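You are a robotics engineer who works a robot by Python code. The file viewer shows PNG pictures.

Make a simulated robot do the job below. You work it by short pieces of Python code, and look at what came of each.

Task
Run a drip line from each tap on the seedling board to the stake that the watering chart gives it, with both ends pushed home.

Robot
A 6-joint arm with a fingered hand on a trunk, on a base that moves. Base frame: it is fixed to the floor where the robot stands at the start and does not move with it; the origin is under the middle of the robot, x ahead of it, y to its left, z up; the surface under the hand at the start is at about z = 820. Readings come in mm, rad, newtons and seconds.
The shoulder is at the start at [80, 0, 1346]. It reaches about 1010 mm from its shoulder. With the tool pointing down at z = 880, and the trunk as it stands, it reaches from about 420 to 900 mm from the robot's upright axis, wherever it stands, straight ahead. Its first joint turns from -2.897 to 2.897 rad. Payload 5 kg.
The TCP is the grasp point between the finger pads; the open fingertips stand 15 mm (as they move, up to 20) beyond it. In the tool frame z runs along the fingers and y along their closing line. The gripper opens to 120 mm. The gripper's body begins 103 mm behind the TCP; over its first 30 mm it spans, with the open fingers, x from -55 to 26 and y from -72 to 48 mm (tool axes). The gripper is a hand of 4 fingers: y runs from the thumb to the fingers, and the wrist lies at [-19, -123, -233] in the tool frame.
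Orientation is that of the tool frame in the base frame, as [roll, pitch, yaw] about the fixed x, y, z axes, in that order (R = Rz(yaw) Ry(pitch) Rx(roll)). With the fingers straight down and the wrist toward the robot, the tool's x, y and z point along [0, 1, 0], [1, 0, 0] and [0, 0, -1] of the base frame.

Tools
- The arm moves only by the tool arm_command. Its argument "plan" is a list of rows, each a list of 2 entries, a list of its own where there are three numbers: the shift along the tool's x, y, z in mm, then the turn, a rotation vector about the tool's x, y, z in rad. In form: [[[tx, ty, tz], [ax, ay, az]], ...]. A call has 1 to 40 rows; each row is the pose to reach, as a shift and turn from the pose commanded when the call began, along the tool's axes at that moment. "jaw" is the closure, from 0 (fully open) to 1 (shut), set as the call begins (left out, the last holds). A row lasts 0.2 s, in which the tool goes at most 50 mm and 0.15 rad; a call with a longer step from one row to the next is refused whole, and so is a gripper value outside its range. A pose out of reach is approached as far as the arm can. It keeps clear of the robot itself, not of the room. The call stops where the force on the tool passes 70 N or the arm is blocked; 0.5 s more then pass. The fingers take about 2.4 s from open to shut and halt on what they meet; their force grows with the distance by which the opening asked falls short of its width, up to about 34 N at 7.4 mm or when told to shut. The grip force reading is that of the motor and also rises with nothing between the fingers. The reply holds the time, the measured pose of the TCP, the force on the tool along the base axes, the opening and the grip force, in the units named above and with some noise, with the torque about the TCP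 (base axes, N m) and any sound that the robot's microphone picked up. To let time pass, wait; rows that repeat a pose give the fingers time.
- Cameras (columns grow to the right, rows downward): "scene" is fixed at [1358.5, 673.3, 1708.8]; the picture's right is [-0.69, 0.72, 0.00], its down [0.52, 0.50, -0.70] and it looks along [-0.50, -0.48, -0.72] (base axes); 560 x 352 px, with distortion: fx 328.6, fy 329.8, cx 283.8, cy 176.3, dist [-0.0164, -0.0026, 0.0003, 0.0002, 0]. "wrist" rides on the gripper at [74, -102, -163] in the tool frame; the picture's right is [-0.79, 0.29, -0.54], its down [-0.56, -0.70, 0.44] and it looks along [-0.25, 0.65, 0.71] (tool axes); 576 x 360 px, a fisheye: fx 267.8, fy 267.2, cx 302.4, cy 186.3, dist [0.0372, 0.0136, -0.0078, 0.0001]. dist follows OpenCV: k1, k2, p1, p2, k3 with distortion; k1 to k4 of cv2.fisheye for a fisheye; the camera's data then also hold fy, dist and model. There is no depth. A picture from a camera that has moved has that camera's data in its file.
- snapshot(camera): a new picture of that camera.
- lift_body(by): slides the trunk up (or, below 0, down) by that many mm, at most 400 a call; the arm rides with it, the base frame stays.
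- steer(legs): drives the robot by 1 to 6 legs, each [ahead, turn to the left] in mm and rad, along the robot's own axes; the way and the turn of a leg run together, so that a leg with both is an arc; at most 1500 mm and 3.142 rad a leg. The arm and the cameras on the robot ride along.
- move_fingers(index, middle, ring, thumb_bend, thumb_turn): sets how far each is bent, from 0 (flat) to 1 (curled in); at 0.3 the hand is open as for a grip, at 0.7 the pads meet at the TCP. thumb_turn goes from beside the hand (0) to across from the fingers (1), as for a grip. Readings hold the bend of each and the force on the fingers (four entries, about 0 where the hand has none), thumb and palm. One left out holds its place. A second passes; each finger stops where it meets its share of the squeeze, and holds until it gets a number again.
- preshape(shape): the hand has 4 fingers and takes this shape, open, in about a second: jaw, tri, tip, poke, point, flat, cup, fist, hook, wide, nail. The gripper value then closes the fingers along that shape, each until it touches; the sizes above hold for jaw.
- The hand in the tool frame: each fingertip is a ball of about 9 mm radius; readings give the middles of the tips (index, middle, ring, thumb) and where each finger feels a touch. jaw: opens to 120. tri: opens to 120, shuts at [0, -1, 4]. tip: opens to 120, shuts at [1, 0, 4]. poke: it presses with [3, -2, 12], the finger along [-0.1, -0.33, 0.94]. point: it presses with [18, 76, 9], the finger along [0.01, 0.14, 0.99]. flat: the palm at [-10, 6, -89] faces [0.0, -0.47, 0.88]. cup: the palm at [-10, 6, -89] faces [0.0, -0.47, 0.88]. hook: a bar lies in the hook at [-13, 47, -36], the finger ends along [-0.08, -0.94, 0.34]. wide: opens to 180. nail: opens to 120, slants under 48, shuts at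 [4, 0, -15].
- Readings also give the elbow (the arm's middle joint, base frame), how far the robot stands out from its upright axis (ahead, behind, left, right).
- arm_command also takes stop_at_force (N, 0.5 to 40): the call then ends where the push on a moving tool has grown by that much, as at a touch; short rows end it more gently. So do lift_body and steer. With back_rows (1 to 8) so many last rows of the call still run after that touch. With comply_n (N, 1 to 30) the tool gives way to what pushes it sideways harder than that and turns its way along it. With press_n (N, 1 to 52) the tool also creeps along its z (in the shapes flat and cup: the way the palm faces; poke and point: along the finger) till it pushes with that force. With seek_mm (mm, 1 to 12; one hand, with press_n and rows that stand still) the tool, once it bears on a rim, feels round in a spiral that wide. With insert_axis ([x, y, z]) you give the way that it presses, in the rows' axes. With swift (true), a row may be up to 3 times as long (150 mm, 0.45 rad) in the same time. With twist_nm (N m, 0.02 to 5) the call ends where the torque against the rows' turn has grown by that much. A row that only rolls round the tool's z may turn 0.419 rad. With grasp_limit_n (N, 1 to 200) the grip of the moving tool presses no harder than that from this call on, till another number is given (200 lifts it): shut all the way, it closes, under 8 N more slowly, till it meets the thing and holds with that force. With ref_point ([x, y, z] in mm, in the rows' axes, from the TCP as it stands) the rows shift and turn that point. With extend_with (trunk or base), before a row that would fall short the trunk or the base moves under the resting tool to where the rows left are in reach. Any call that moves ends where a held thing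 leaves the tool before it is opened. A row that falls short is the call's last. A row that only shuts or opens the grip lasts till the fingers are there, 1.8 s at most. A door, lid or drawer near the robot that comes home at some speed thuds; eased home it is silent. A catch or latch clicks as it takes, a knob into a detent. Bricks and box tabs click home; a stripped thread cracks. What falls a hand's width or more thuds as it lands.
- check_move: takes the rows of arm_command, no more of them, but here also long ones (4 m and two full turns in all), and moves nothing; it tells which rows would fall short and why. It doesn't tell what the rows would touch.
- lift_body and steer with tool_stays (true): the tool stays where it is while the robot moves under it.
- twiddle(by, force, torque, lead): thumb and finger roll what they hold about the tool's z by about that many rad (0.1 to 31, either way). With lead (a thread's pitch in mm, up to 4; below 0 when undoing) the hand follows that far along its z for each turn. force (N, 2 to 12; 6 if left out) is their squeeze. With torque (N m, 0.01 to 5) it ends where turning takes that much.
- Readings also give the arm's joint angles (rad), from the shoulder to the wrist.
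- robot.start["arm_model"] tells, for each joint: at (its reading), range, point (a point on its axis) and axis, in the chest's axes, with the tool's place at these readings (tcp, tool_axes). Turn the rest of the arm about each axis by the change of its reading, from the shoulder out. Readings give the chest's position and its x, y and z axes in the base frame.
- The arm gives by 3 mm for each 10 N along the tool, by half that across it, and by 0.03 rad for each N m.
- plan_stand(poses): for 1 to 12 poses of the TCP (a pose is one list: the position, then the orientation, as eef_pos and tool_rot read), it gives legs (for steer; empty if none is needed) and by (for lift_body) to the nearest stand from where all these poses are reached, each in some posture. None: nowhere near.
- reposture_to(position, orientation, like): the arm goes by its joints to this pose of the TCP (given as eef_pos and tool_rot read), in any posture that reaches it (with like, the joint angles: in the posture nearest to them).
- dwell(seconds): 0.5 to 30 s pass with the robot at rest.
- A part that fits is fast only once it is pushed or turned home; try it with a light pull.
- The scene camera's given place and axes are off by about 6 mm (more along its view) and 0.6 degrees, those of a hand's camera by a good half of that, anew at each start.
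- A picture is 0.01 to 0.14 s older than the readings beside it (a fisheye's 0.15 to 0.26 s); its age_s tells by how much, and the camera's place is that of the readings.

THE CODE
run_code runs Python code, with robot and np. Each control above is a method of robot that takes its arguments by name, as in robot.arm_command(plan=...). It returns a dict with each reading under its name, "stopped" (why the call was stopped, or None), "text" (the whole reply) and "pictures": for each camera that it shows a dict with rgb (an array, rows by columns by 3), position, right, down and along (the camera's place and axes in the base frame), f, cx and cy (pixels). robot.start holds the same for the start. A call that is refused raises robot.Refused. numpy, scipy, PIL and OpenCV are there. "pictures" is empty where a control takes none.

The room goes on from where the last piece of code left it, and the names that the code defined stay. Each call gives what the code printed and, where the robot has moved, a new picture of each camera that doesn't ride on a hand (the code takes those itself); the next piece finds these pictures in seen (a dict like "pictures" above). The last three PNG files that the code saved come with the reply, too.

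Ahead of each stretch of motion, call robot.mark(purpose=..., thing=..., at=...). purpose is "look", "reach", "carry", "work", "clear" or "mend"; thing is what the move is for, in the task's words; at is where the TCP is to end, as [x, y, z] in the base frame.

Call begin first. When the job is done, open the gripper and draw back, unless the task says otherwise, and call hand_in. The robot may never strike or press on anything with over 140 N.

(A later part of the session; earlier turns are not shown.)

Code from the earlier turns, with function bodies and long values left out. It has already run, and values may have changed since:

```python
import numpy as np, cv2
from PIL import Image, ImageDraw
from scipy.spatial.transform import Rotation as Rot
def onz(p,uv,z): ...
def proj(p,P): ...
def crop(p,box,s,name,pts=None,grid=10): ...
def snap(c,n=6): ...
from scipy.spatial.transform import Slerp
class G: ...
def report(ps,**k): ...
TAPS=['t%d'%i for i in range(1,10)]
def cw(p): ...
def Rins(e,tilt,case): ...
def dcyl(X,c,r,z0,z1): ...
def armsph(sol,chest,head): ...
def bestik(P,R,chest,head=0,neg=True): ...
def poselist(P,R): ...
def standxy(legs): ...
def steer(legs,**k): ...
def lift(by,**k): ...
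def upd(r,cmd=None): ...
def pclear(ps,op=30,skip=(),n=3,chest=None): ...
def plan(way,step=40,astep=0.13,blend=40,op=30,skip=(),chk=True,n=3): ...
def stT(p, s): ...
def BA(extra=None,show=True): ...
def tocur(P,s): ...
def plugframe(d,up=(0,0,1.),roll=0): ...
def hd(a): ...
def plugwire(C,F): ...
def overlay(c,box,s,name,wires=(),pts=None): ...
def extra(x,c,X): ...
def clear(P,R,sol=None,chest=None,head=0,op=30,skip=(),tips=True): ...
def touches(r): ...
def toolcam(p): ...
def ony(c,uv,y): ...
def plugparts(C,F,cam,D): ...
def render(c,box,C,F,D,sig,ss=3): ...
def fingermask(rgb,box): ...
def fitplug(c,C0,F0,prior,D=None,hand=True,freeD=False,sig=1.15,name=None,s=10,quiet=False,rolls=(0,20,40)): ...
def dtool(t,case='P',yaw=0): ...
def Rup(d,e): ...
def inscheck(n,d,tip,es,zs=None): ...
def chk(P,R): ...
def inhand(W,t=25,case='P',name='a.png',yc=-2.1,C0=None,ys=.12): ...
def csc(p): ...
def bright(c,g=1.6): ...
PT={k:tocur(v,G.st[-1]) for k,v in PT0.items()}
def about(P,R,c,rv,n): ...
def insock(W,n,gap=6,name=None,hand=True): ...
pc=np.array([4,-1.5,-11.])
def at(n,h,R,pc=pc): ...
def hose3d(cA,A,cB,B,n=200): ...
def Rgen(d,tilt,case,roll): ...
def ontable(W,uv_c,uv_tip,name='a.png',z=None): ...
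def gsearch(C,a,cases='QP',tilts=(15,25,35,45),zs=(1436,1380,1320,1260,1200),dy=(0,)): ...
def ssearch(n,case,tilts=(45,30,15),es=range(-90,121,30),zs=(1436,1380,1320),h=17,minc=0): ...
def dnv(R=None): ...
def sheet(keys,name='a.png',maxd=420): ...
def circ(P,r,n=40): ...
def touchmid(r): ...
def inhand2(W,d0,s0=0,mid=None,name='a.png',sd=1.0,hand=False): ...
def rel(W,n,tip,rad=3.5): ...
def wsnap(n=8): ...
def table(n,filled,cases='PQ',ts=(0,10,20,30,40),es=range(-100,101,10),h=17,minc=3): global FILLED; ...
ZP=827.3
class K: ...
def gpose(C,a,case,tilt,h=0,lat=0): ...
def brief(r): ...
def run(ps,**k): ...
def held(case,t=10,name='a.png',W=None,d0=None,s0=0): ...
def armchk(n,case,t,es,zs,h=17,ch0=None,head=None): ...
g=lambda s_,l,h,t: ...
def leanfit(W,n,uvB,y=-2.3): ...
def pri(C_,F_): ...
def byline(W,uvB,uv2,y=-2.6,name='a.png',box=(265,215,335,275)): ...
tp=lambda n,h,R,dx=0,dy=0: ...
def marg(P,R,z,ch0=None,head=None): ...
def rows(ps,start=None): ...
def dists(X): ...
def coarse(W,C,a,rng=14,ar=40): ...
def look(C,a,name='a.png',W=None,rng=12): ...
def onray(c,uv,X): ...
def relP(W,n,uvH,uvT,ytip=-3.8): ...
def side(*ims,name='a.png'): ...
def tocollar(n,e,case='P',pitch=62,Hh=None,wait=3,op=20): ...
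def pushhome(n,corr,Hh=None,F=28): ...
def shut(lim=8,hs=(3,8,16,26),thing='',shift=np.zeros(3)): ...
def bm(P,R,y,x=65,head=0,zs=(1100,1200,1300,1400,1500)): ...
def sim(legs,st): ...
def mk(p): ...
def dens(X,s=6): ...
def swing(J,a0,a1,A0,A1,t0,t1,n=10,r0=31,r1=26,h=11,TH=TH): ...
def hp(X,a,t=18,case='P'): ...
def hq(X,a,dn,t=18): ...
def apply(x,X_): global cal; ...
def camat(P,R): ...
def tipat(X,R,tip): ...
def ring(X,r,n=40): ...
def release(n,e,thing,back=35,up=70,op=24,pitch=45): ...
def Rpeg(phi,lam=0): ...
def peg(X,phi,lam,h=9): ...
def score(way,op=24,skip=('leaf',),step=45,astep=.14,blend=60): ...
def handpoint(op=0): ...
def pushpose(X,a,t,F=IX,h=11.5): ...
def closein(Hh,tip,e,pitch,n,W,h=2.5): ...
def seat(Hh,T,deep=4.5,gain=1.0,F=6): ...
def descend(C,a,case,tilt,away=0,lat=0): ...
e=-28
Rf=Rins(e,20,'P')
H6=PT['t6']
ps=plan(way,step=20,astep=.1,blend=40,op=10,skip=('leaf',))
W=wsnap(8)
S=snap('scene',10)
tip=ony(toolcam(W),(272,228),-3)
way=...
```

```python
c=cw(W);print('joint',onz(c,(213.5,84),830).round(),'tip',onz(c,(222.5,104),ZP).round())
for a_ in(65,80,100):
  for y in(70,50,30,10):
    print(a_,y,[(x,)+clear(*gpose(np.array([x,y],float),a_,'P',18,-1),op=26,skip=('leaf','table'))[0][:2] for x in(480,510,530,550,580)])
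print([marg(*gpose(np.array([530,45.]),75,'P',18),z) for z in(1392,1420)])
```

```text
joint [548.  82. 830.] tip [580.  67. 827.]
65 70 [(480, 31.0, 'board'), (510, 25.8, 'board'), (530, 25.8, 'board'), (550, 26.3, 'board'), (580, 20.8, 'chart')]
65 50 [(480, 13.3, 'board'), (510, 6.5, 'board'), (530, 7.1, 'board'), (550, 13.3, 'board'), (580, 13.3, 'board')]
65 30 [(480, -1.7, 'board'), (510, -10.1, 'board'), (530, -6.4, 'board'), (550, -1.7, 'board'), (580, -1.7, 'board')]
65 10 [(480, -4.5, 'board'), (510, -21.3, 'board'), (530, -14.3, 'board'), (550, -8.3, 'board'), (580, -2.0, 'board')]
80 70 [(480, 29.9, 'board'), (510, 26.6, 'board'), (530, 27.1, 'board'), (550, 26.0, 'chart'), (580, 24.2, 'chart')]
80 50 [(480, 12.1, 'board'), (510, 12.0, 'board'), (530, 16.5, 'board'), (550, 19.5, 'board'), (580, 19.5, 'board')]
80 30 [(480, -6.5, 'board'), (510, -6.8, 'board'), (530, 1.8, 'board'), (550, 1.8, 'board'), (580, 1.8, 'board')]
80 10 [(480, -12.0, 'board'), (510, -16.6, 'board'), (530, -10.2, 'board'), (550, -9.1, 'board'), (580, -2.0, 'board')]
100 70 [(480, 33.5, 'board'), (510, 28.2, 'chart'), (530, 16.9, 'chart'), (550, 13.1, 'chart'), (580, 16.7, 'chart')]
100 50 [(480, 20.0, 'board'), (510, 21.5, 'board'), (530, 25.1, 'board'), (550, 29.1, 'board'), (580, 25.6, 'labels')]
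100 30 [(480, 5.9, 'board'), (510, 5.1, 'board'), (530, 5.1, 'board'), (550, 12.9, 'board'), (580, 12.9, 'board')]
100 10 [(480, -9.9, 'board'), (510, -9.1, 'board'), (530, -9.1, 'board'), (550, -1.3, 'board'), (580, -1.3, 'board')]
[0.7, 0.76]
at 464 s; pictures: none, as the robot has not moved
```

```python
way=[hq((452,-160,1075),153,85,20),hq((460,-295,995),152,88,20),tipat(H6+[-10,0,60],Rf,tip),tipat(H6+[0,0,35],Rf,tip),tipat(H6+[0,0,18],Rf,tip)]
ps=plan(way,step=18,astep=.1,blend=35,op=10,skip=('leaf',))
r=run(ps)
W=wsnap(10);K.W=W;crop(bright(W,1.5),(225,185,335,275),9,'w.png')
S=snap('scene',10);crop(bright(S,1.3),(210,60,330,170),8,'s.png')
Image.fromarray(np.clip(bright(W,1.1)['rgb'],0,255).astype(np.uint8)).resize((1152,720),Image.LANCZOS).save('a.png')
print(proj(cw(W),PT['t6']),proj(toolcam(W),tip))
```

```text
rows 21 margin 0.10 maxdq 0.12 elbow zmin 985 qend [-0.69 -0.49  0.    2.17 -0.89 -0.63 -0.43]
  clear [(19.6, 't7', 'hand', 20), (20.0, 'h_C', 'hand', 19), (20.7, 'h_D', 'hand', 20)]
would fall short: row 15, 16, 17, 18, 19, 20, 21 (row 15: the arm would meet the robot's body; short by 14.0 mm and 0.0 rad; no clear posture reaches the last pose from here; it does with the base 100.0 mm ahead and 0.0 to the left; it does with the tool turned by [-0.087, 0.035, -0.244] rad about the base axes; with extend_with the robot looks for a place from which the rows are in reach)
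Traceback (most recent call last):
  File "code290", line 3, in <module>
    r=run(ps)
  File "code128", line 3, in run
    for i in range(0,len(ps),40):
                     ~~~^^^^
TypeError: object of type 'NoneType' has no len()
at 464 s; pictures: scene
```

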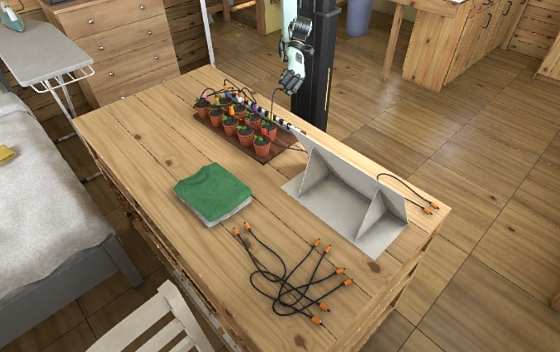

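```python
def cm(poses):
    t=robot.check_move(plan=rows(poses))['text'].split('\n')[0];return 'ok' if 'every row' in t else t[18:110]
for e in(-28,-36,-44,-52):
  for dz in(0,-40):
    o=[]
    for p,h in((20,12),(58,24)):
        R=Rins(e,p,'P');P=H6+[0,0,h+dz]-R@pc
        o.append((cm([(np.array([520,-200,1000.]),R),(P,R)]),marg(P,R,G.chest[2]),bestik(P,R,G.chest,G.head)[0][:4].round(2).tolist()))
    print(e,dz,o)
for e in(-36,-44,-52):
    R=Rins(e,20,'P');print(e,clear(H6+[0,0,13]-R@pc,R,op=10,skip=('leaf','t6'))[:3]);R=Rins(e,58,'P');print(e,clear(H6+[0,0,30]-R@pc,R,op=20,skip=('leaf','t6'))[:3])
```

```text
-28 0 [("row 2 (row 2: the arm would meet the robot's body; short by 85.0 mm and 0.0 rad; no clear po", 0.47, [-0.69, -0.49, 0.0, 2.1]), ('ok', 0.26, [-0.29, -0.29, 0.0, 2.31])]
-28 -40 [("row 2 (row 2: the arm would meet the robot's body; short by 103.0 mm and 0.0 rad; no clear p", 0.59, [-0.69, -0.48, 0.0, 1.97]), ("row 2 (row 2: the arm would meet the robot's body; short by 31.0 mm and 0.0 rad; the last po", 0.35, [-0.29, -0.32, 0.0, 2.21])]
-36 0 [("row 2 (row 2: the arm would meet the robot's body; short by 45.0 mm and 0.0 rad; no clear po", 0.5, [-0.81, -0.43, 0.0, 2.07]), ('ok', 0.25, [-0.38, -0.29, 0.0, 2.31])]
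-36 -40 [("row 2 (row 2: the arm would meet the robot's body; short by 53.0 mm and 0.0 rad; the last po", 0.62, [-0.81, -0.42, 0.0, 1.94]), ("row 2 (row 2: the arm would meet the robot's body; short by 27.0 mm and 0.0 rad; the last po", 0.35, [-0.38, -0.32, 0.0, 2.21])]
-44 0 [('ok', 0.54, [-0.89, -0.36, 0.0, 2.02]), ('ok', 0.26, [-0.47, -0.28, 0.0, 2.3])]
-44 -40 [('ok', 0.67, [-0.89, -0.35, 0.0, 1.9]), ("row 2 (row 2: the arm would meet the robot's body; short by 13.0 mm and 0.0 rad; the last po", 0.36, [-0.47, -0.31, 0.0, 2.2])]
-52 0 [('ok', 0.6, [-0.94, -0.29, 0.0, 1.97]), ('ok', 0.28, [-0.55, -0.25, 0.0, 2.28])]
-52 -40 [('ok', 0.72, [-0.94, -0.28, 0.0, 1.84]), ('ok', 0.38, [-0.55, -0.28, 0.0, 2.18])]
-36 [(8.4, 't5', 'hand'), (16.8, 'h_C', 'hand'), (17.2, 'labels', 'hand')]
-36 [(1.9, 'h_C', 'hand'), (16.4, 't7', 'hand'), (18.2, 'h_D', 'hand')]
-44 [(9.5, 't5', 'hand'), (11.0, 'h_C', 'hand'), (12.9, 'labels', 'hand')]
-44 [(-1.6, 'h_C', 'hand'), (18.8, 'white', 'hand'), (20.2, 't7', 'hand')]
-52 [(5.7, 'h_C', 'hand'), (9.1, 'labels', 'hand'), (12.1, 't5', 'hand')]
-52 [(-6.0, 'h_C', 'hand'), (14.7, 'white', 'hand'), (17.8, 'labels', 'hand')]
at 464 s; pictures: scene
```

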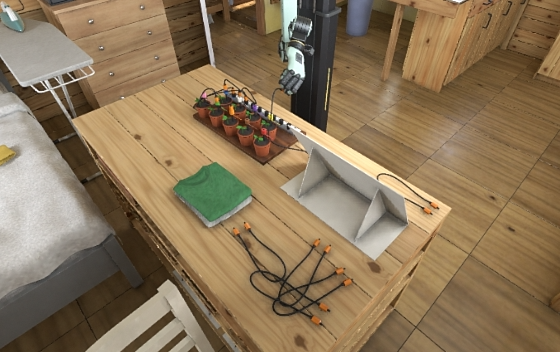

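```python
e=-47;Rf=Rins(e,19,'P')
print([cm([(np.array([520,-200,1000.]),Rins(e,p,'P')),(H6+[0,0,h]-Rins(e,p,'P')@pc,Rins(e,p,'P'))]) for p,h in((19,8),(30,18),(45,26),(58,15))])
for w2 in((475,-280,1010),(490,-290,1020)):
    way=[hq((455,-160,1075),145,85,20),hq(w2,130,88,20),tipat(H6+[-8,0,60],Rf,tip),tipat(H6+[0,0,35],Rf,tip),tipat(H6+[0,0,18],Rf,tip)]
    ps=plan(way,step=18,astep=.1,blend=35,op=10,skip=('leaf',))
    if ps: break
print(w2,ps is not None)
```

```text
['ok', 'ok', 'ok', 'ok']
rows 21 margin 0.20 maxdq 0.14 elbow zmin 985 qend [-0.92 -0.33  0.    2.06 -1.19 -1.13 -0.12]
  clear [(9.8, 'h_C', 'hand', 19), (25.7, 'labels', 'hand', 20), (27.7, 't7', 'hand', 20)]
(475, -280, 1010) True
at 464 s; pictures: scene
```

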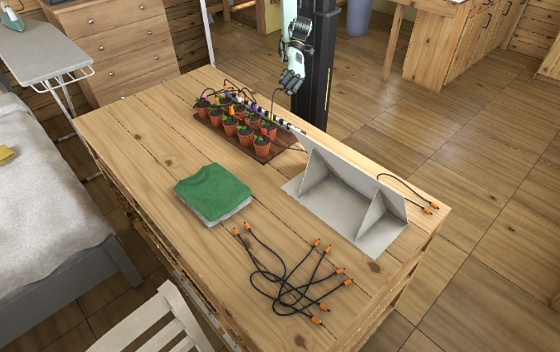

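```python
r=run(ps)
W=wsnap(10);K.W=W;crop(bright(W,1.5),(225,185,335,275),9,'w.png')
S=snap('scene',10);crop(bright(S,1.3),(210,60,330,170),8,'s.png')
Image.fromarray(np.clip(bright(W,1.1)['rgb'],0,255).astype(np.uint8)).resize((1152,720),Image.LANCZOS).save('a.png')
print(proj(cw(W),PT['t6']),proj(toolcam(W),tip))
```

```text
t 469.1 P [536.4, -317.5, 919.3] F [0.3, 0.1, 0.2] w 5.9 ff 3.3 4.0 ['touch: [[1.8, 3.8, -8.5], -, -, [5.0, -10.5, -8.6]]'] 
[248.77 219.42] [272. 228.]
at 470 s; pictures: scene, w.png, s.png, a.png
```

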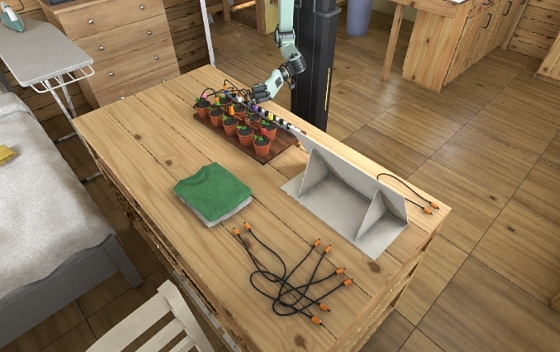

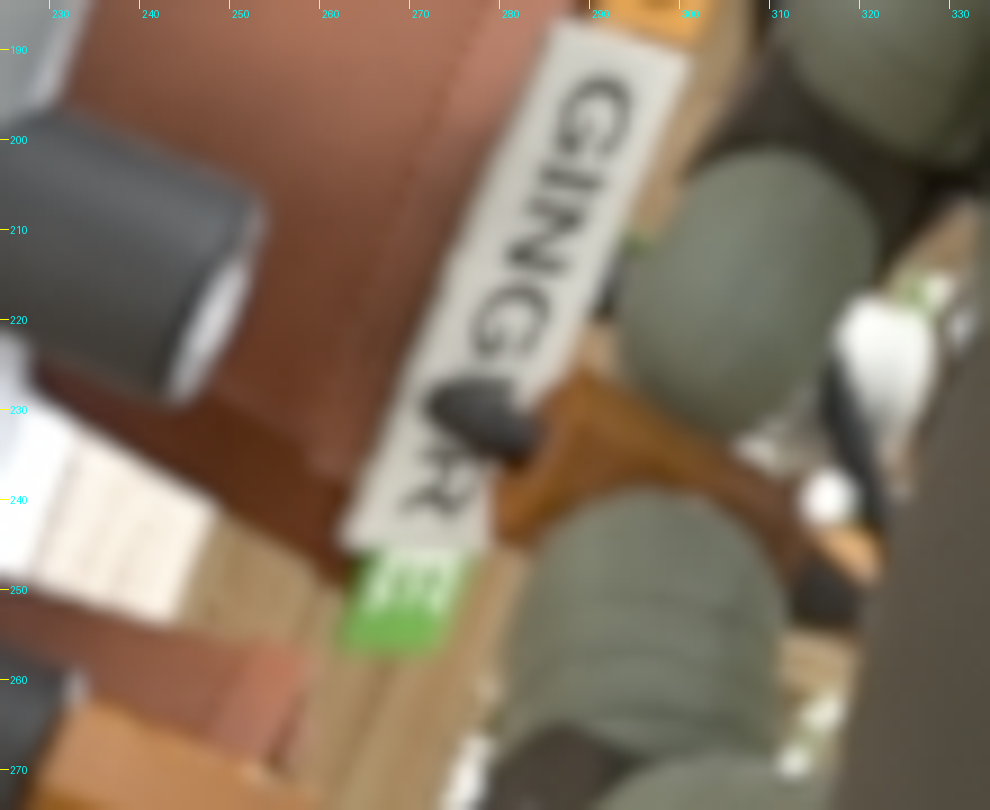

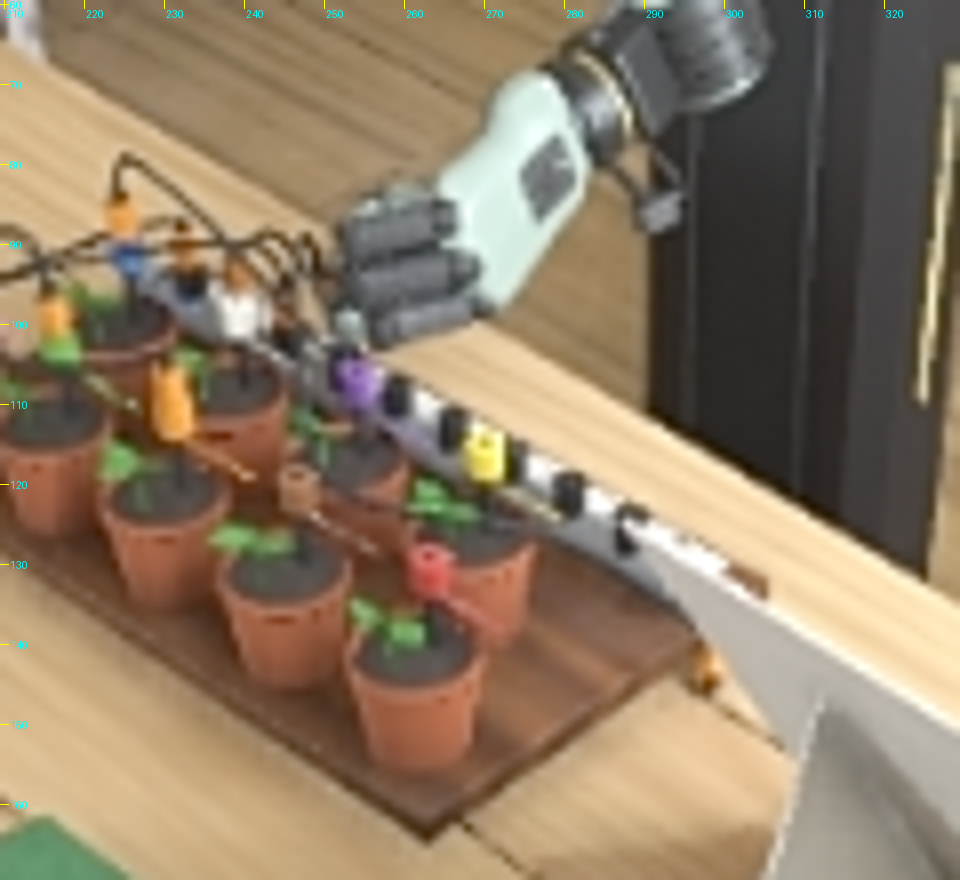

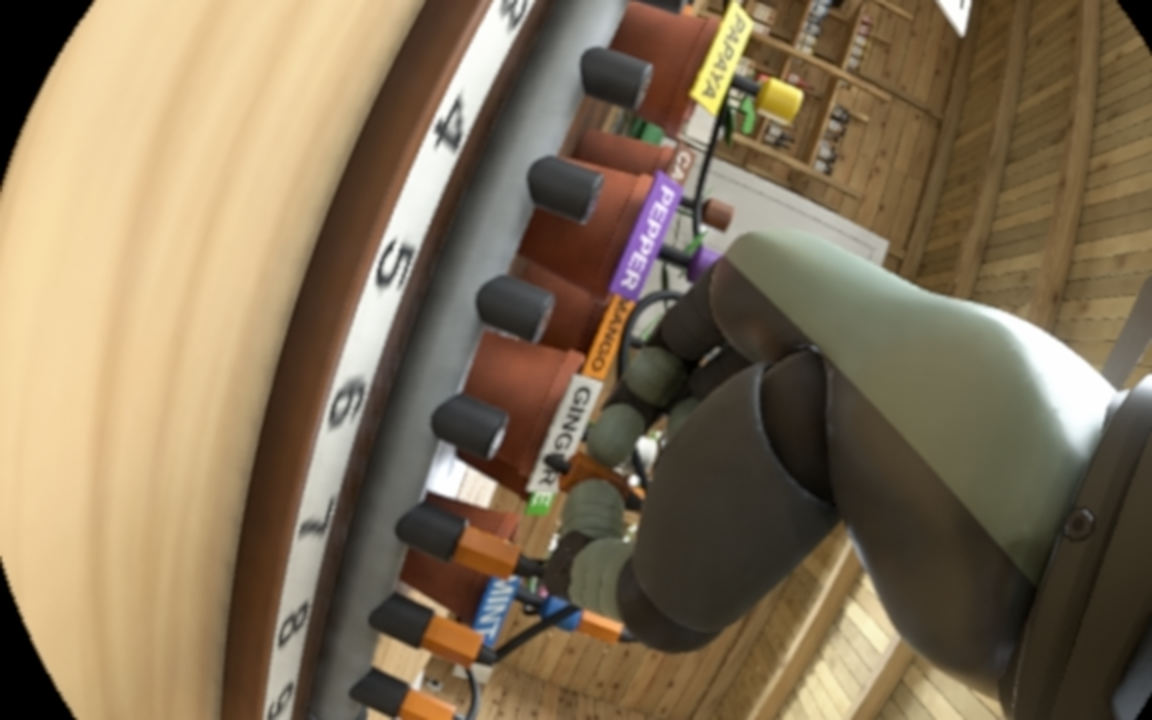

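```python
W=wsnap(16);K.W=W
crop(bright(W,2.0),(262,212,330,262),15,'w.png')
byline(W,(310.5,248),(271.8,228.5),y=-3.2,name='s.png')
held('P',10,W=W)
print(G.r['fingertips'])
```

```text
C [ 2.5 -3.2 -7.2] tilt 9.2 tip [22.7 -3.2 -3.9] len 31.6
cost 0.184 C [ 2.58 -2.79 -6.29] d [ 0.99 -0.11 -0.07] tilt -3.9 yaw -6.6 tip [22.9  -5.14 -7.68] pinch along 2.1 off [-0.29 -0.41 -3.57]
[[4.7, 11.0, -14.5], [-11.2, -3.7, -65.2], [-33.0, -5.9, -73.7], [3.1, -17.9, -16.1]]
at 470 s; pictures: w.png, s.png, a.png
```

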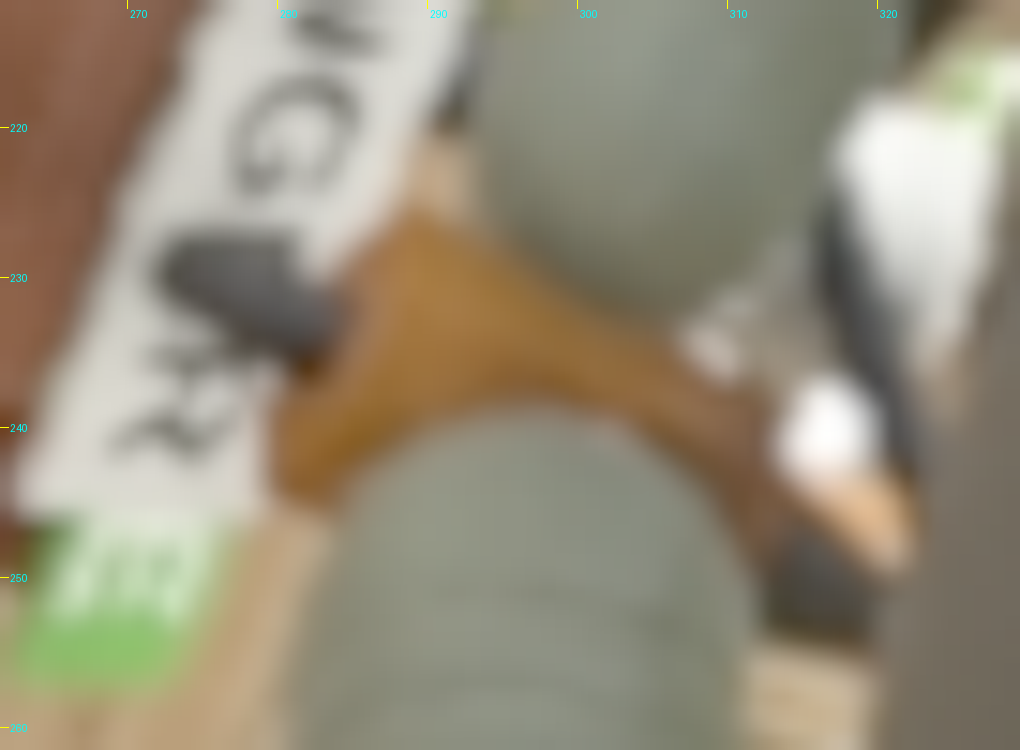

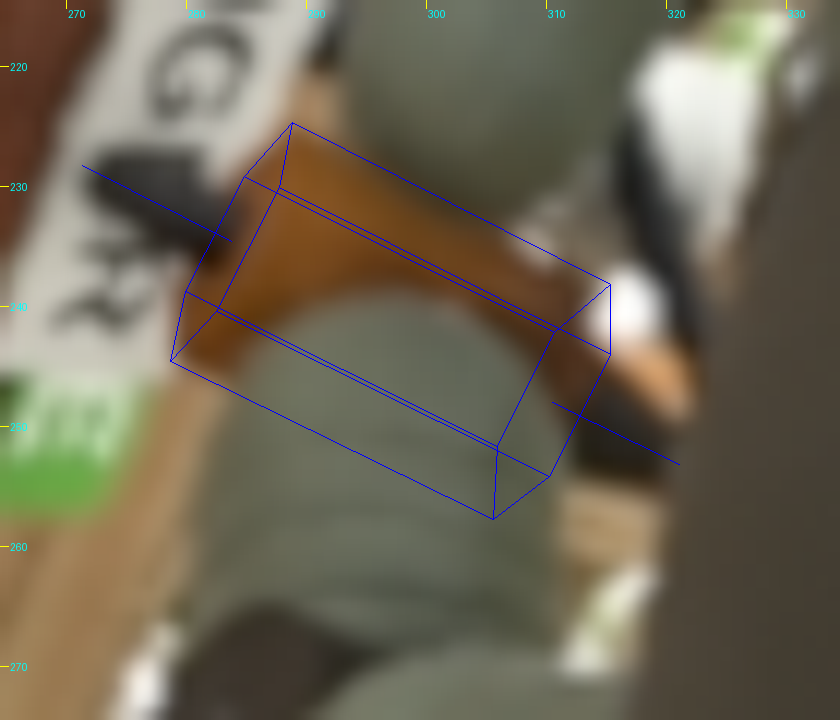

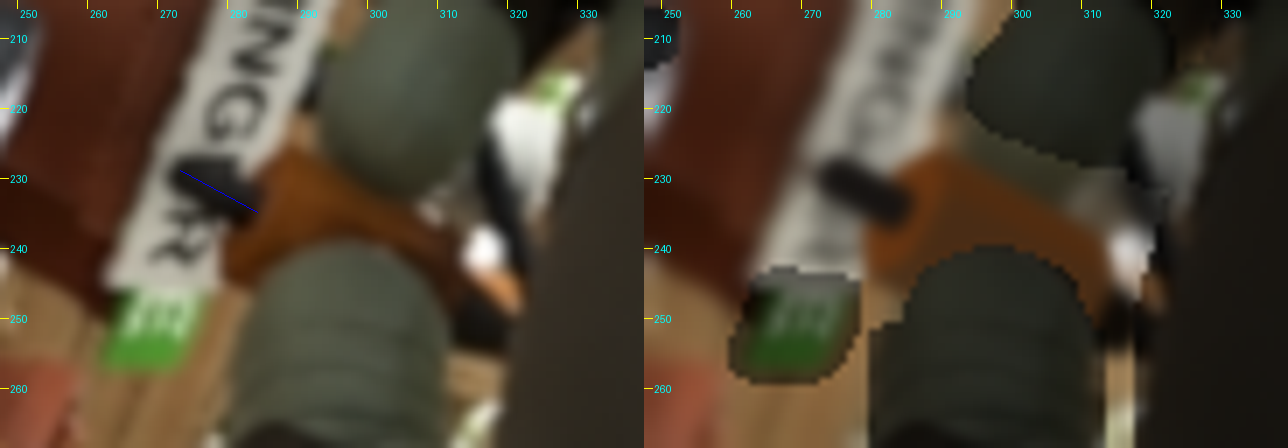

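```python
Ch=np.array([2.5,-3,-6.8])
for e in(-47,-55):
  for p in(6,10,14):
    R=Rins(e,p,'P');P=H6+[0,0,15]-R@Ch
    print(e,p,clear(P,R,op=8,skip=('leaf','t6'))[:3],cm([(P,R)]))
Hh,T,tip=relP(W,'t6',(248.8,217.8),(272,228.7),-4.2)
```

```text
-47 6 [(5.7, 't5', 'hand'), (7.2, 't4', 'hand'), (14.6, 'labels', 'hand')] ok
-47 10 [(7.2, 't5', 'hand'), (11.2, 't4', 'hand'), (14.8, 'labels', 'hand')] ok
-47 14 [(8.7, 't5', 'hand'), (14.7, 'h_C', 'hand'), (14.7, 't4', 'hand')] ok
-55 6 [(5.5, 't4', 'hand'), (8.0, 'labels', 'hand'), (8.3, 't5', 'hand')] ok
-55 10 [(8.8, 'labels', 'hand'), (9.5, 'h_C', 'hand'), (9.7, 't5', 'hand')] ok
-55 14 [(8.2, 'h_C', 'hand'), (9.9, 'labels', 'hand'), (11.1, 't5', 'hand')] ok
tip tool [23.1 -4.2 -5.4] hole-PT [ 0.3  1.  -0.3] tip-hole [-1.8 -0.2 18.3] view [ 0.95 -0.29 -0.14]
at 470 s; pictures: scene
```

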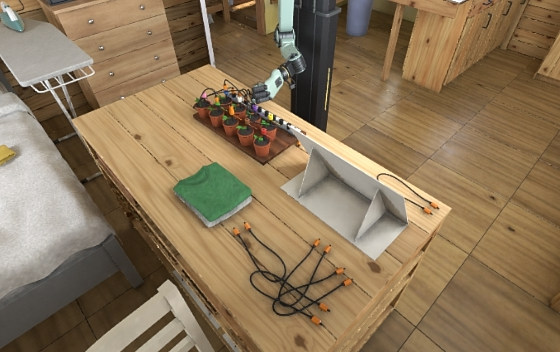

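```python
def closein(Hh,tip,e,pitch,n,W,h=2.5):
    Rf=Rins(e,pitch,'P');off=G.cP-W['P'];sl=Slerp([0,1],Rot.from_matrix([G.cR,Rf]));X0=G.cP+G.cR@tip;X1=Hh+[0,0,h]+off
    N=2 if Rot.from_matrix(G.cR.T@Rf).magnitude()<.13 else 3;ps=[]
    for k in range(1,N+1):
        u=min(1,k/(N-1));X=X0+(X1-X0)*[u,u,k/N];ps.append(tipat(X,sl(u).as_matrix(),tip))
    ps.append(ps[-1]);assert report(ps);pclear(ps,10,('leaf',n))
    robot.mark(purpose='work',thing="plug into "+('tap '+n[1] if n in TAPS else 'the %s stake'%n),at=(ps[-1][0]-[0,0,12]).round().tolist())
    r=run(ps);W=wsnap(12);K.W=W;crop(bright(W,1.7),(240,195,330,265),11,'w.png');print('pred hole',proj(cw(W),Hh).round(1));return W
e=-47;W=closein(Hh,tip,e,10,'t6',W,h=3)
```

```text
rows 4 margin 0.57 maxdq 0.11 elbow zmin 995 qend [-0.98 -0.32  0.    1.91 -1.4  -1.14  0.01]
  clear [(15.0, 'h_C', 'hand', 0), (15.3, 'labels', 'hand', 2), (16.2, 't5', 'hand', 2)]
t 471.0 P [534.5, -314.7, 906.7] F [-0.2, -0.1, -0.8] w 5.9 ff 3.3 3.9 ['touch: [[1.7, 5.0, -8.4], -, -, [4.8, -9.6, -9.2]]'] 
pred hole [267.4 224.9]
at 471 s; pictures: scene, w.png
```

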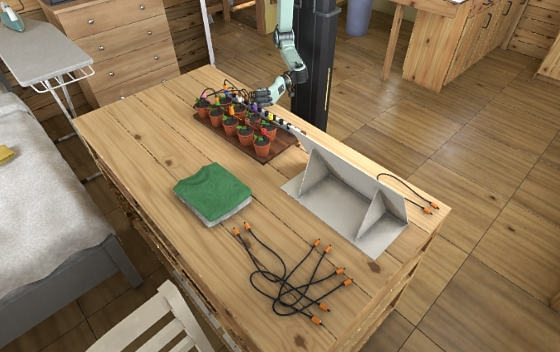

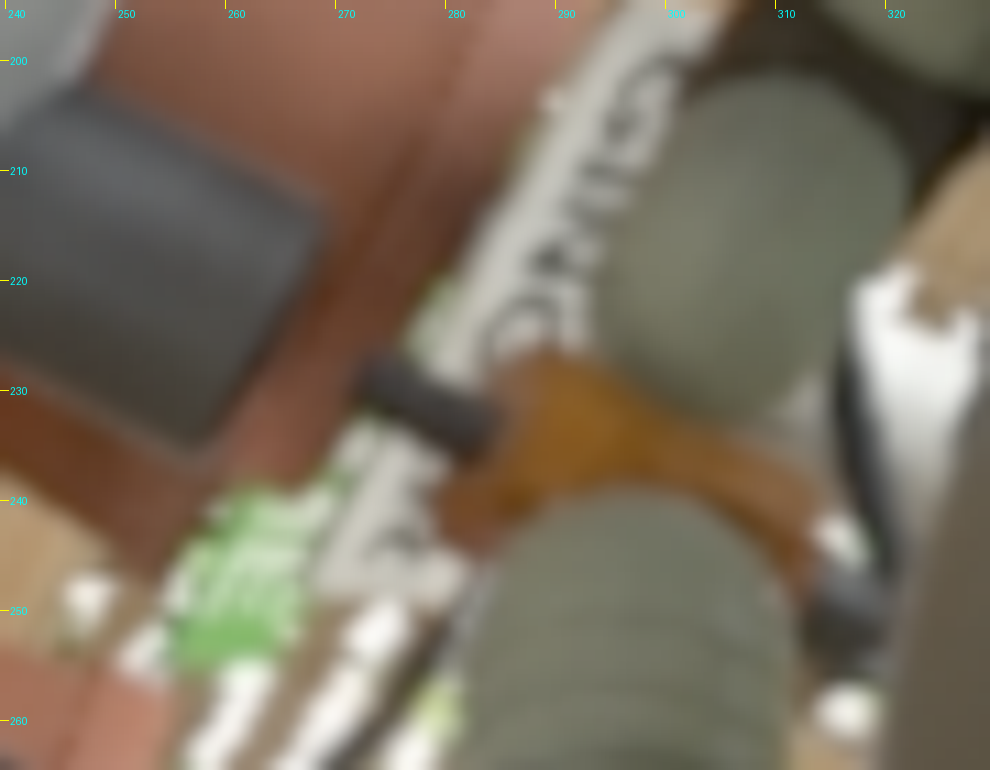

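```python
Hh,T,tip=relP(W,'t6',(263.7,225),(272.2,228.8),-4.2)
held('P',3,W=W);print((W['P']+W['R']@K.tip-Hh).round(1),(W['R']@K.d).round(2))
```

```text
tip tool [23.  -4.2 -5.5] hole-PT [ 0.1 -0.2 -2.5] tip-hole [0.6 0.2 6.6] view [ 0.96 -0.29  0.06]
cost 0.162 C [ 2.97 -3.8  -7.03] d [ 1.   -0.07 -0.02] tilt -1.4 yaw -4.2 tip [23.41 -5.29 -7.54] pinch along 1.5 off [-0.04  0.46 -2.93]
[-1.6  1.   6.5] [-0.19  0.09 -0.98]
at 471 s; pictures: a.png
```

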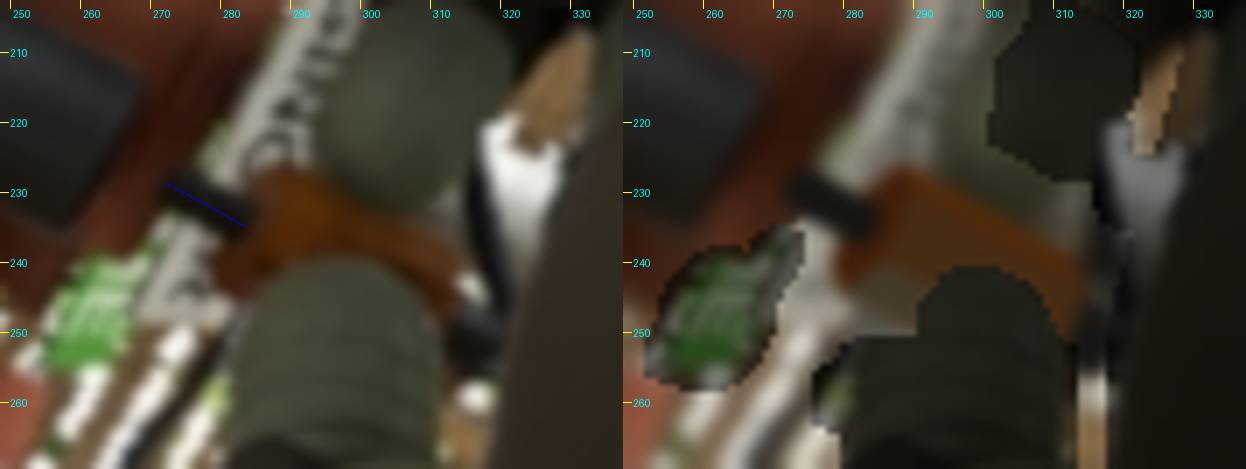

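```python
W=seat(Hh,Hh+[-0.4,0.5,6.6],deep=3.5)
```

```text
t 472.5 P [533.9, -314.8, 898.7] F [-0.8, -0.6, 4.0] w 5.5 ff 6.6 7.7 ['touch: [[2.1, 4.4, -8.6], -, -, [4.6, -10.1, -8.4]]'] 
pred hole [272.6 230.9]
at 473 s; pictures: scene, w.png
```

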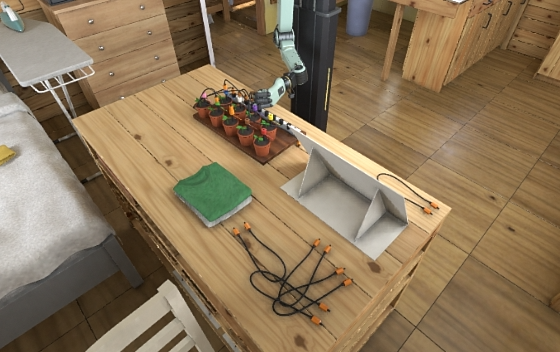

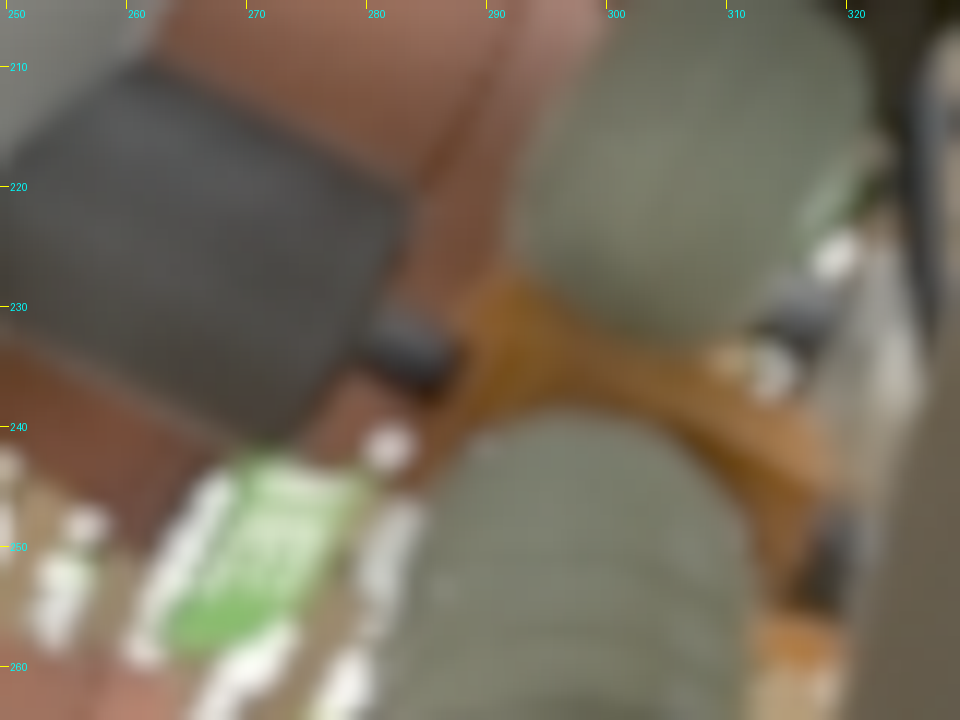

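```python
P=G.cP.copy();R=G.cR;v=np.array([-3.3,1.0,0])
r=run([(P+v*u,R) for u in(.3,.65,1,1,1)],press_n=6,insert_axis=dnv())
W=wsnap(12);K.W=W;crop(bright(W,1.8),(250,205,330,265),12,'w.png');print(r['fingertips'])
```

```text
t 473.7 P [531.2, -313.9, 896.0] F [-1.3, -0.4, 4.9] w 5.5 ff 6.5 8.5 ['mean force: [0.04, -1.36, 3.97]', 'touch: [[1.8, 4.0, -8.7], -, -, [5.8, -10.5, -8.7]]'] 
[[5.1, 10.6, -13.7], [-11.2, -3.1, -69.3], [-33.8, -4.9, -76.9], [2.6, -15.9, -17.2]]
at 474 s; pictures: scene, w.png
```

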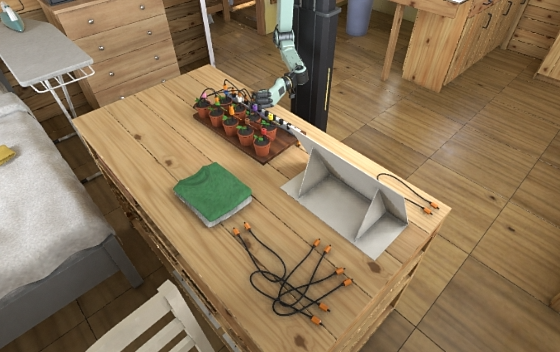

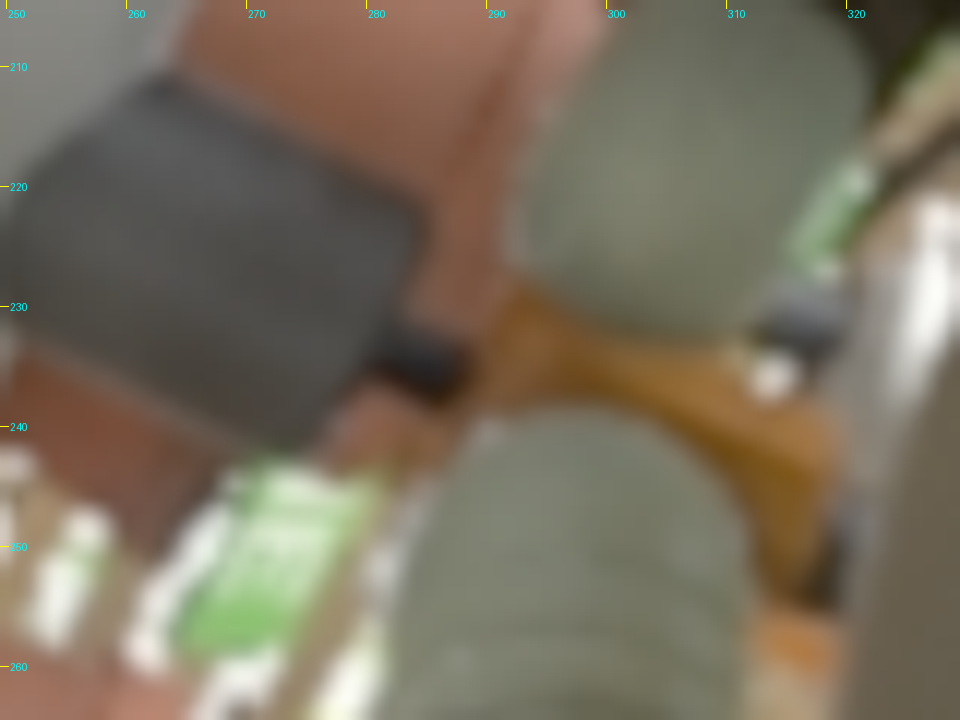

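```python
P=G.cP+np.array([-0.3,-0.6,0]);R=G.cR
r=run([(P,R)]*4,press_n=9,insert_axis=dnv())
W=wsnap(12);K.W=W;crop(bright(W,1.8),(250,205,330,265),12,'w.png');print(r['fingertips'])
S=snap('scene',12);crop(bright(S,1.5),(225,80,305,150),12,'s.png')
```

```text
t 474.7 P [530.1, -314.6, 894.8] F [-0.6, -0.7, 6.1] w 5.9 ff 7.6 8.4 ['mean force: [-0.36, -0.68, 5.27]', 'touch: [[2.4, 3.8, -7.7], -, -, [4.4, -9.9, -9.8]]'] 
[[5.1, 10.6, -13.7], [-11.2, -3.1, -69.3], [-33.8, -4.9, -76.9], [2.6, -15.9, -17.2]]
at 475 s; pictures: scene, w.png, s.png
```

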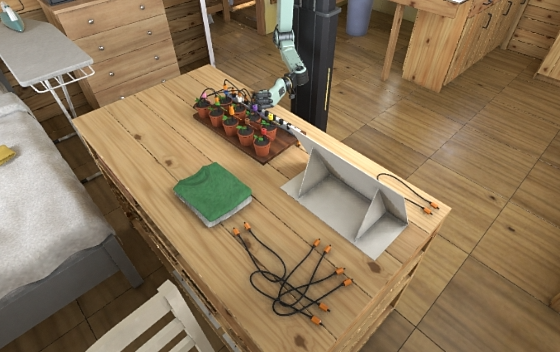

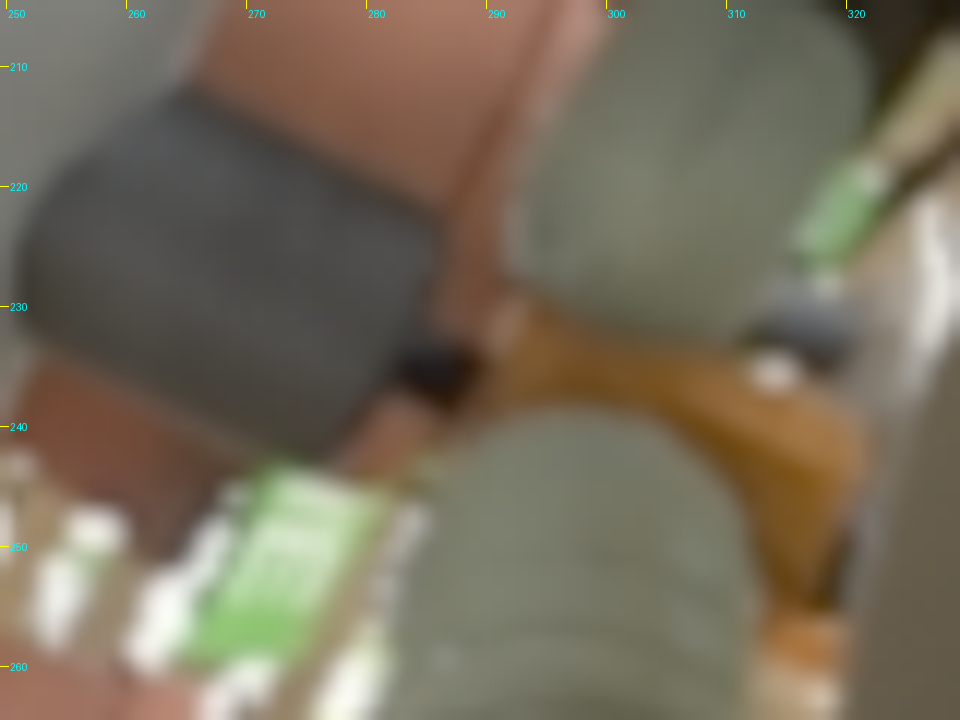

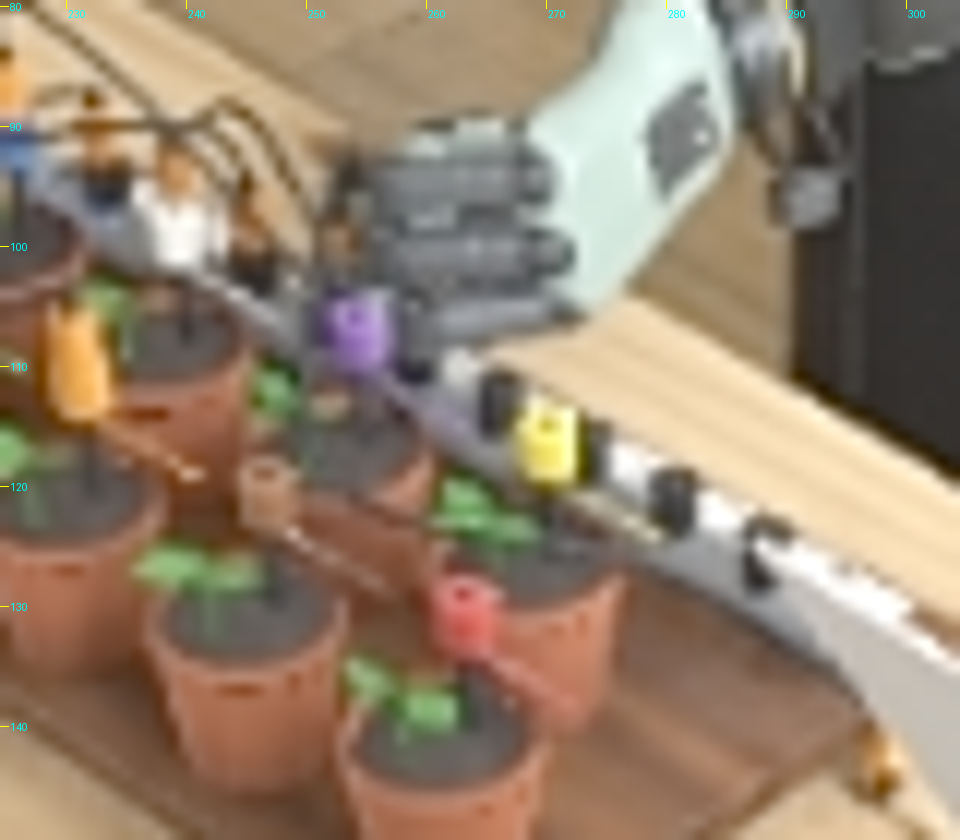

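```python
Hh=onray(cw(W),(281.3,233.7),PT['t6']);print(Hh-PT['t6']);Hh=(Hh+PT['t6'])/2
e_=tocollar('t6',-47,pitch=58,Hh=Hh+[.5,.3,0],op=18,wait=2)
```

```text
[0.16 0.82 0.64]
rows 9 margin 0.24 maxdq 0.20 elbow zmin 989 qend [-0.5  -0.26  0.    2.32 -0.27 -1.28 -0.48]
  clear [(-5.3, 'h_C', 'hand', 7), (3.7, 't5', 'hand', 0), (5.8, 't4', 'hand', 0)]
resync [-0.2 -0.2 -5.3]
resync R
t 477.9 P [532.7, -317.8, 902.6] F [-0.3, 1.2, -0.4] w 19.5 ff 0.0 0.1 [] 
pc-hole [-0.3  2.1 24.9]
at 478 s; pictures: scene, a.png
```

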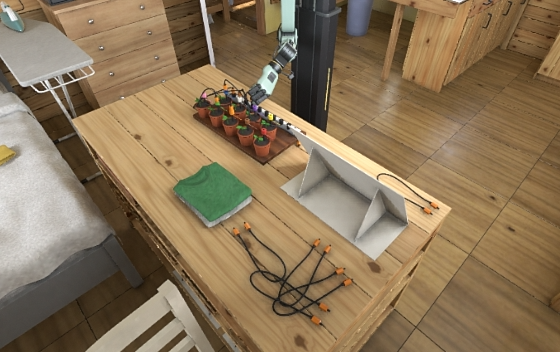

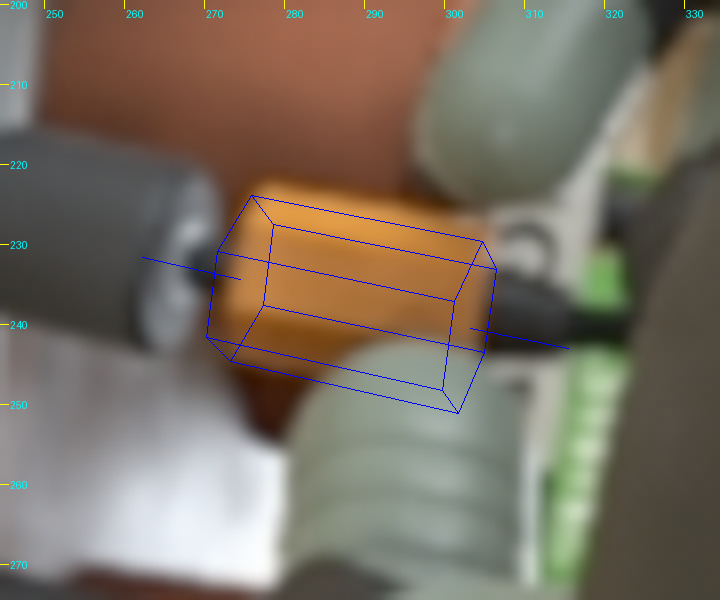

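```python
print(G.r['text'][-700:]);print(G.q,np.degrees(np.arcsin(-G.R[2,2])))
def tc_path(Hh,e,pitch,h=34):
    Rp=Rins(e,pitch,'P');c0=G.cP+G.cR@pc;c1=Hh+[0,0,h];sl=Slerp([0,1],Rot.from_matrix([G.cR,Rp]));N=max(3,int(np.ceil(Rot.from_matrix(G.cR.T@Rp).magnitude()/.14)))
    return [(c0+(c1-c0)*t-sl(t).as_matrix()@pc,sl(t).as_matrix()) for t in np.arange(1,N+1)/N]
for e in(-47,-55,-62):
    ps=tc_path(Hh,e,58);print(e,cm(ps+[(ps[-1][0]-[0,0,20],ps[-1][1])]),clear(*ps[-1],op=18,skip=('leaf','t6'))[:3])
```

```text
0.48, 1.0]
finger forces: [0.0, 0.0, 0.1, 0.0, 0.1, 0.0]
fingertips: [[4.2, 17.7, -14.7], [-12.5, -5.7, -55.8], [-32.7, -8.7, -65.8], [3.4, -18.2, -16.8]]
joint angles: [-0.744, -0.318, 0.0, 2.215, -0.721, -1.143, -0.302]
elbow: [82.0, -498.4, 993.8]
out of reach, approached as far as the arm can: row 7 (row 7: the arm would meet the robot's body; short by 4.0 mm and 0.175 rad)
joints allow a turn about the tool's z of: [1.92, -1.396]
trunk travel left (down, up): [-672.0, 168.0]
robot x, y, heading: [68.4, -442.7, -0.016]
stands out: [498.0, 296.0, 338.0, 338.0]
chest position: [67.8, -439.7, 1391.8]
chest axes: [[0.9999, -0.0146, -0.0001], [0.0146, 0.9999, -0.0001], [0.0001, 0.0001, 1.0]]
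[-0.74 -0.32  0.    2.21 -0.72 -1.14 -0.3 ] 39.44793441982689
-47 row 1, 2, 3, 4 (row 1: the arm would meet the robot's body; short by 2.0 mm and 0.105 rad; a [(-5.2, 'h_C', 'hand'), (20.0, 'white', 'hand'), (23.1, 'labels', 'hand')]
-55 ok [(-7.9, 'h_C', 'hand'), (16.6, 'white', 'hand'), (20.4, 'labels', 'hand')]
-62 ok [(-9.0, 'h_C', 'hand'), (14.8, 'white', 'hand'), (18.5, 'labels', 'hand')]
at 481 s; pictures: scene
```

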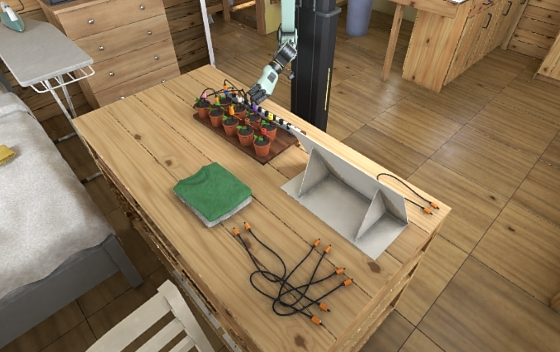

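```python
def tocollar(n,e,case='P',pitch=60,Hh=None,wait=2,op=19):
    Hh=PT[n] if Hh is None else Hh;ps=[(G.cP,G.cR)]*wait+tc_path(Hh,e,pitch);ps.append(ps[-1])
    ok=report(ps);pclear(ps,op,('leaf',n));t=cm(ps+[(ps[-1][0]-[0,0,20],ps[-1][1])]);assert ok and t=='ok',t
    run(ps,jaw=1-op/120);W=wsnap(6);K.W=W;e_=W['P']+W['R']@pc-Hh;print('pc-hole',e_.round(1))
    overlay(cw(bright(W,1.4)),(245,200,335,275),8,'a.png',[plugwire(Hh+[0,0,17.2],plugframe([0,0,-1.],up=(1,0,0)))]);return e_
e_=tocollar('t6',-57,pitch=58,Hh=Hh+[.5,.8,0],op=18,wait=0)
```

```text
rows 4 margin 0.27 maxdq 0.09 elbow zmin 986 qend [-0.59 -0.22  0.    2.29 -0.45 -1.37 -0.26]
  clear [(-7.9, 'h_C', 'hand', 2), (15.9, 'white', 'hand', 2), (18.3, 'labels', 'hand', 0)]
t 485.6 P [532.5, -318.4, 906.9] F [-0.8, 0.6, 0.2] w 19.4 ff 0.1 0.0 [] 
pc-hole [ 0.8  1.7 34.5]
at 486 s; pictures: scene, a.png
```

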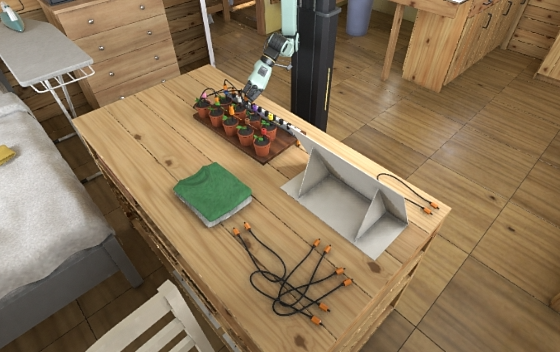

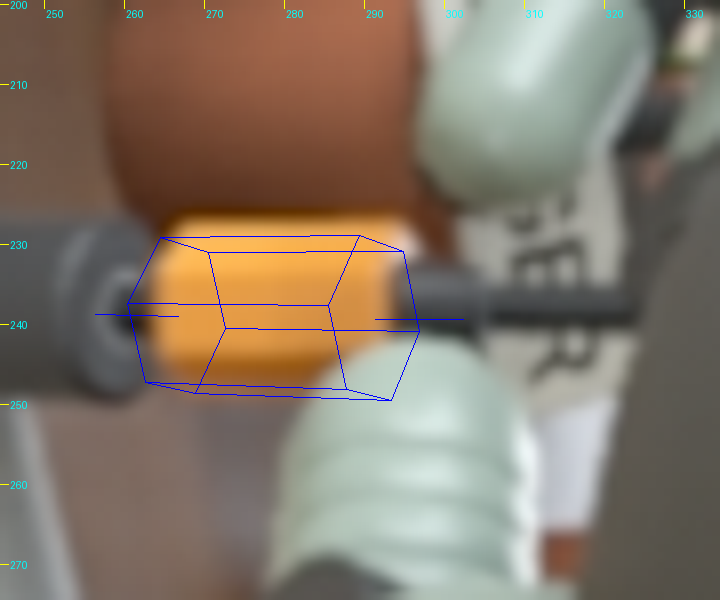

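```python
r=pushhome('t6',np.array([-.3,-.5,0]),Hh)
```

```text
t 489.9 P [532.5, -316.6, 908.1] F [-0.4, 2.1, 2.8] w 4.4 ff 6.0 4.1 ['touch: [[3.4, 2.6, -7.1], -, -, [-1.0, -6.1, -7.8]]'] 
t 492.1 P [533.4, -318.4, 881.6] F [0.3, -0.4, 1.7] w 0.0 ff 0.1 0.0 ['mean force: [-1.12, 1.71, 9.01]'] stopped in row 9: the held thing left the tool; the commanded pose is 
pc-hole [1.9 0.3 7.5] no sound
at 492 s; pictures: scene, a.png
```

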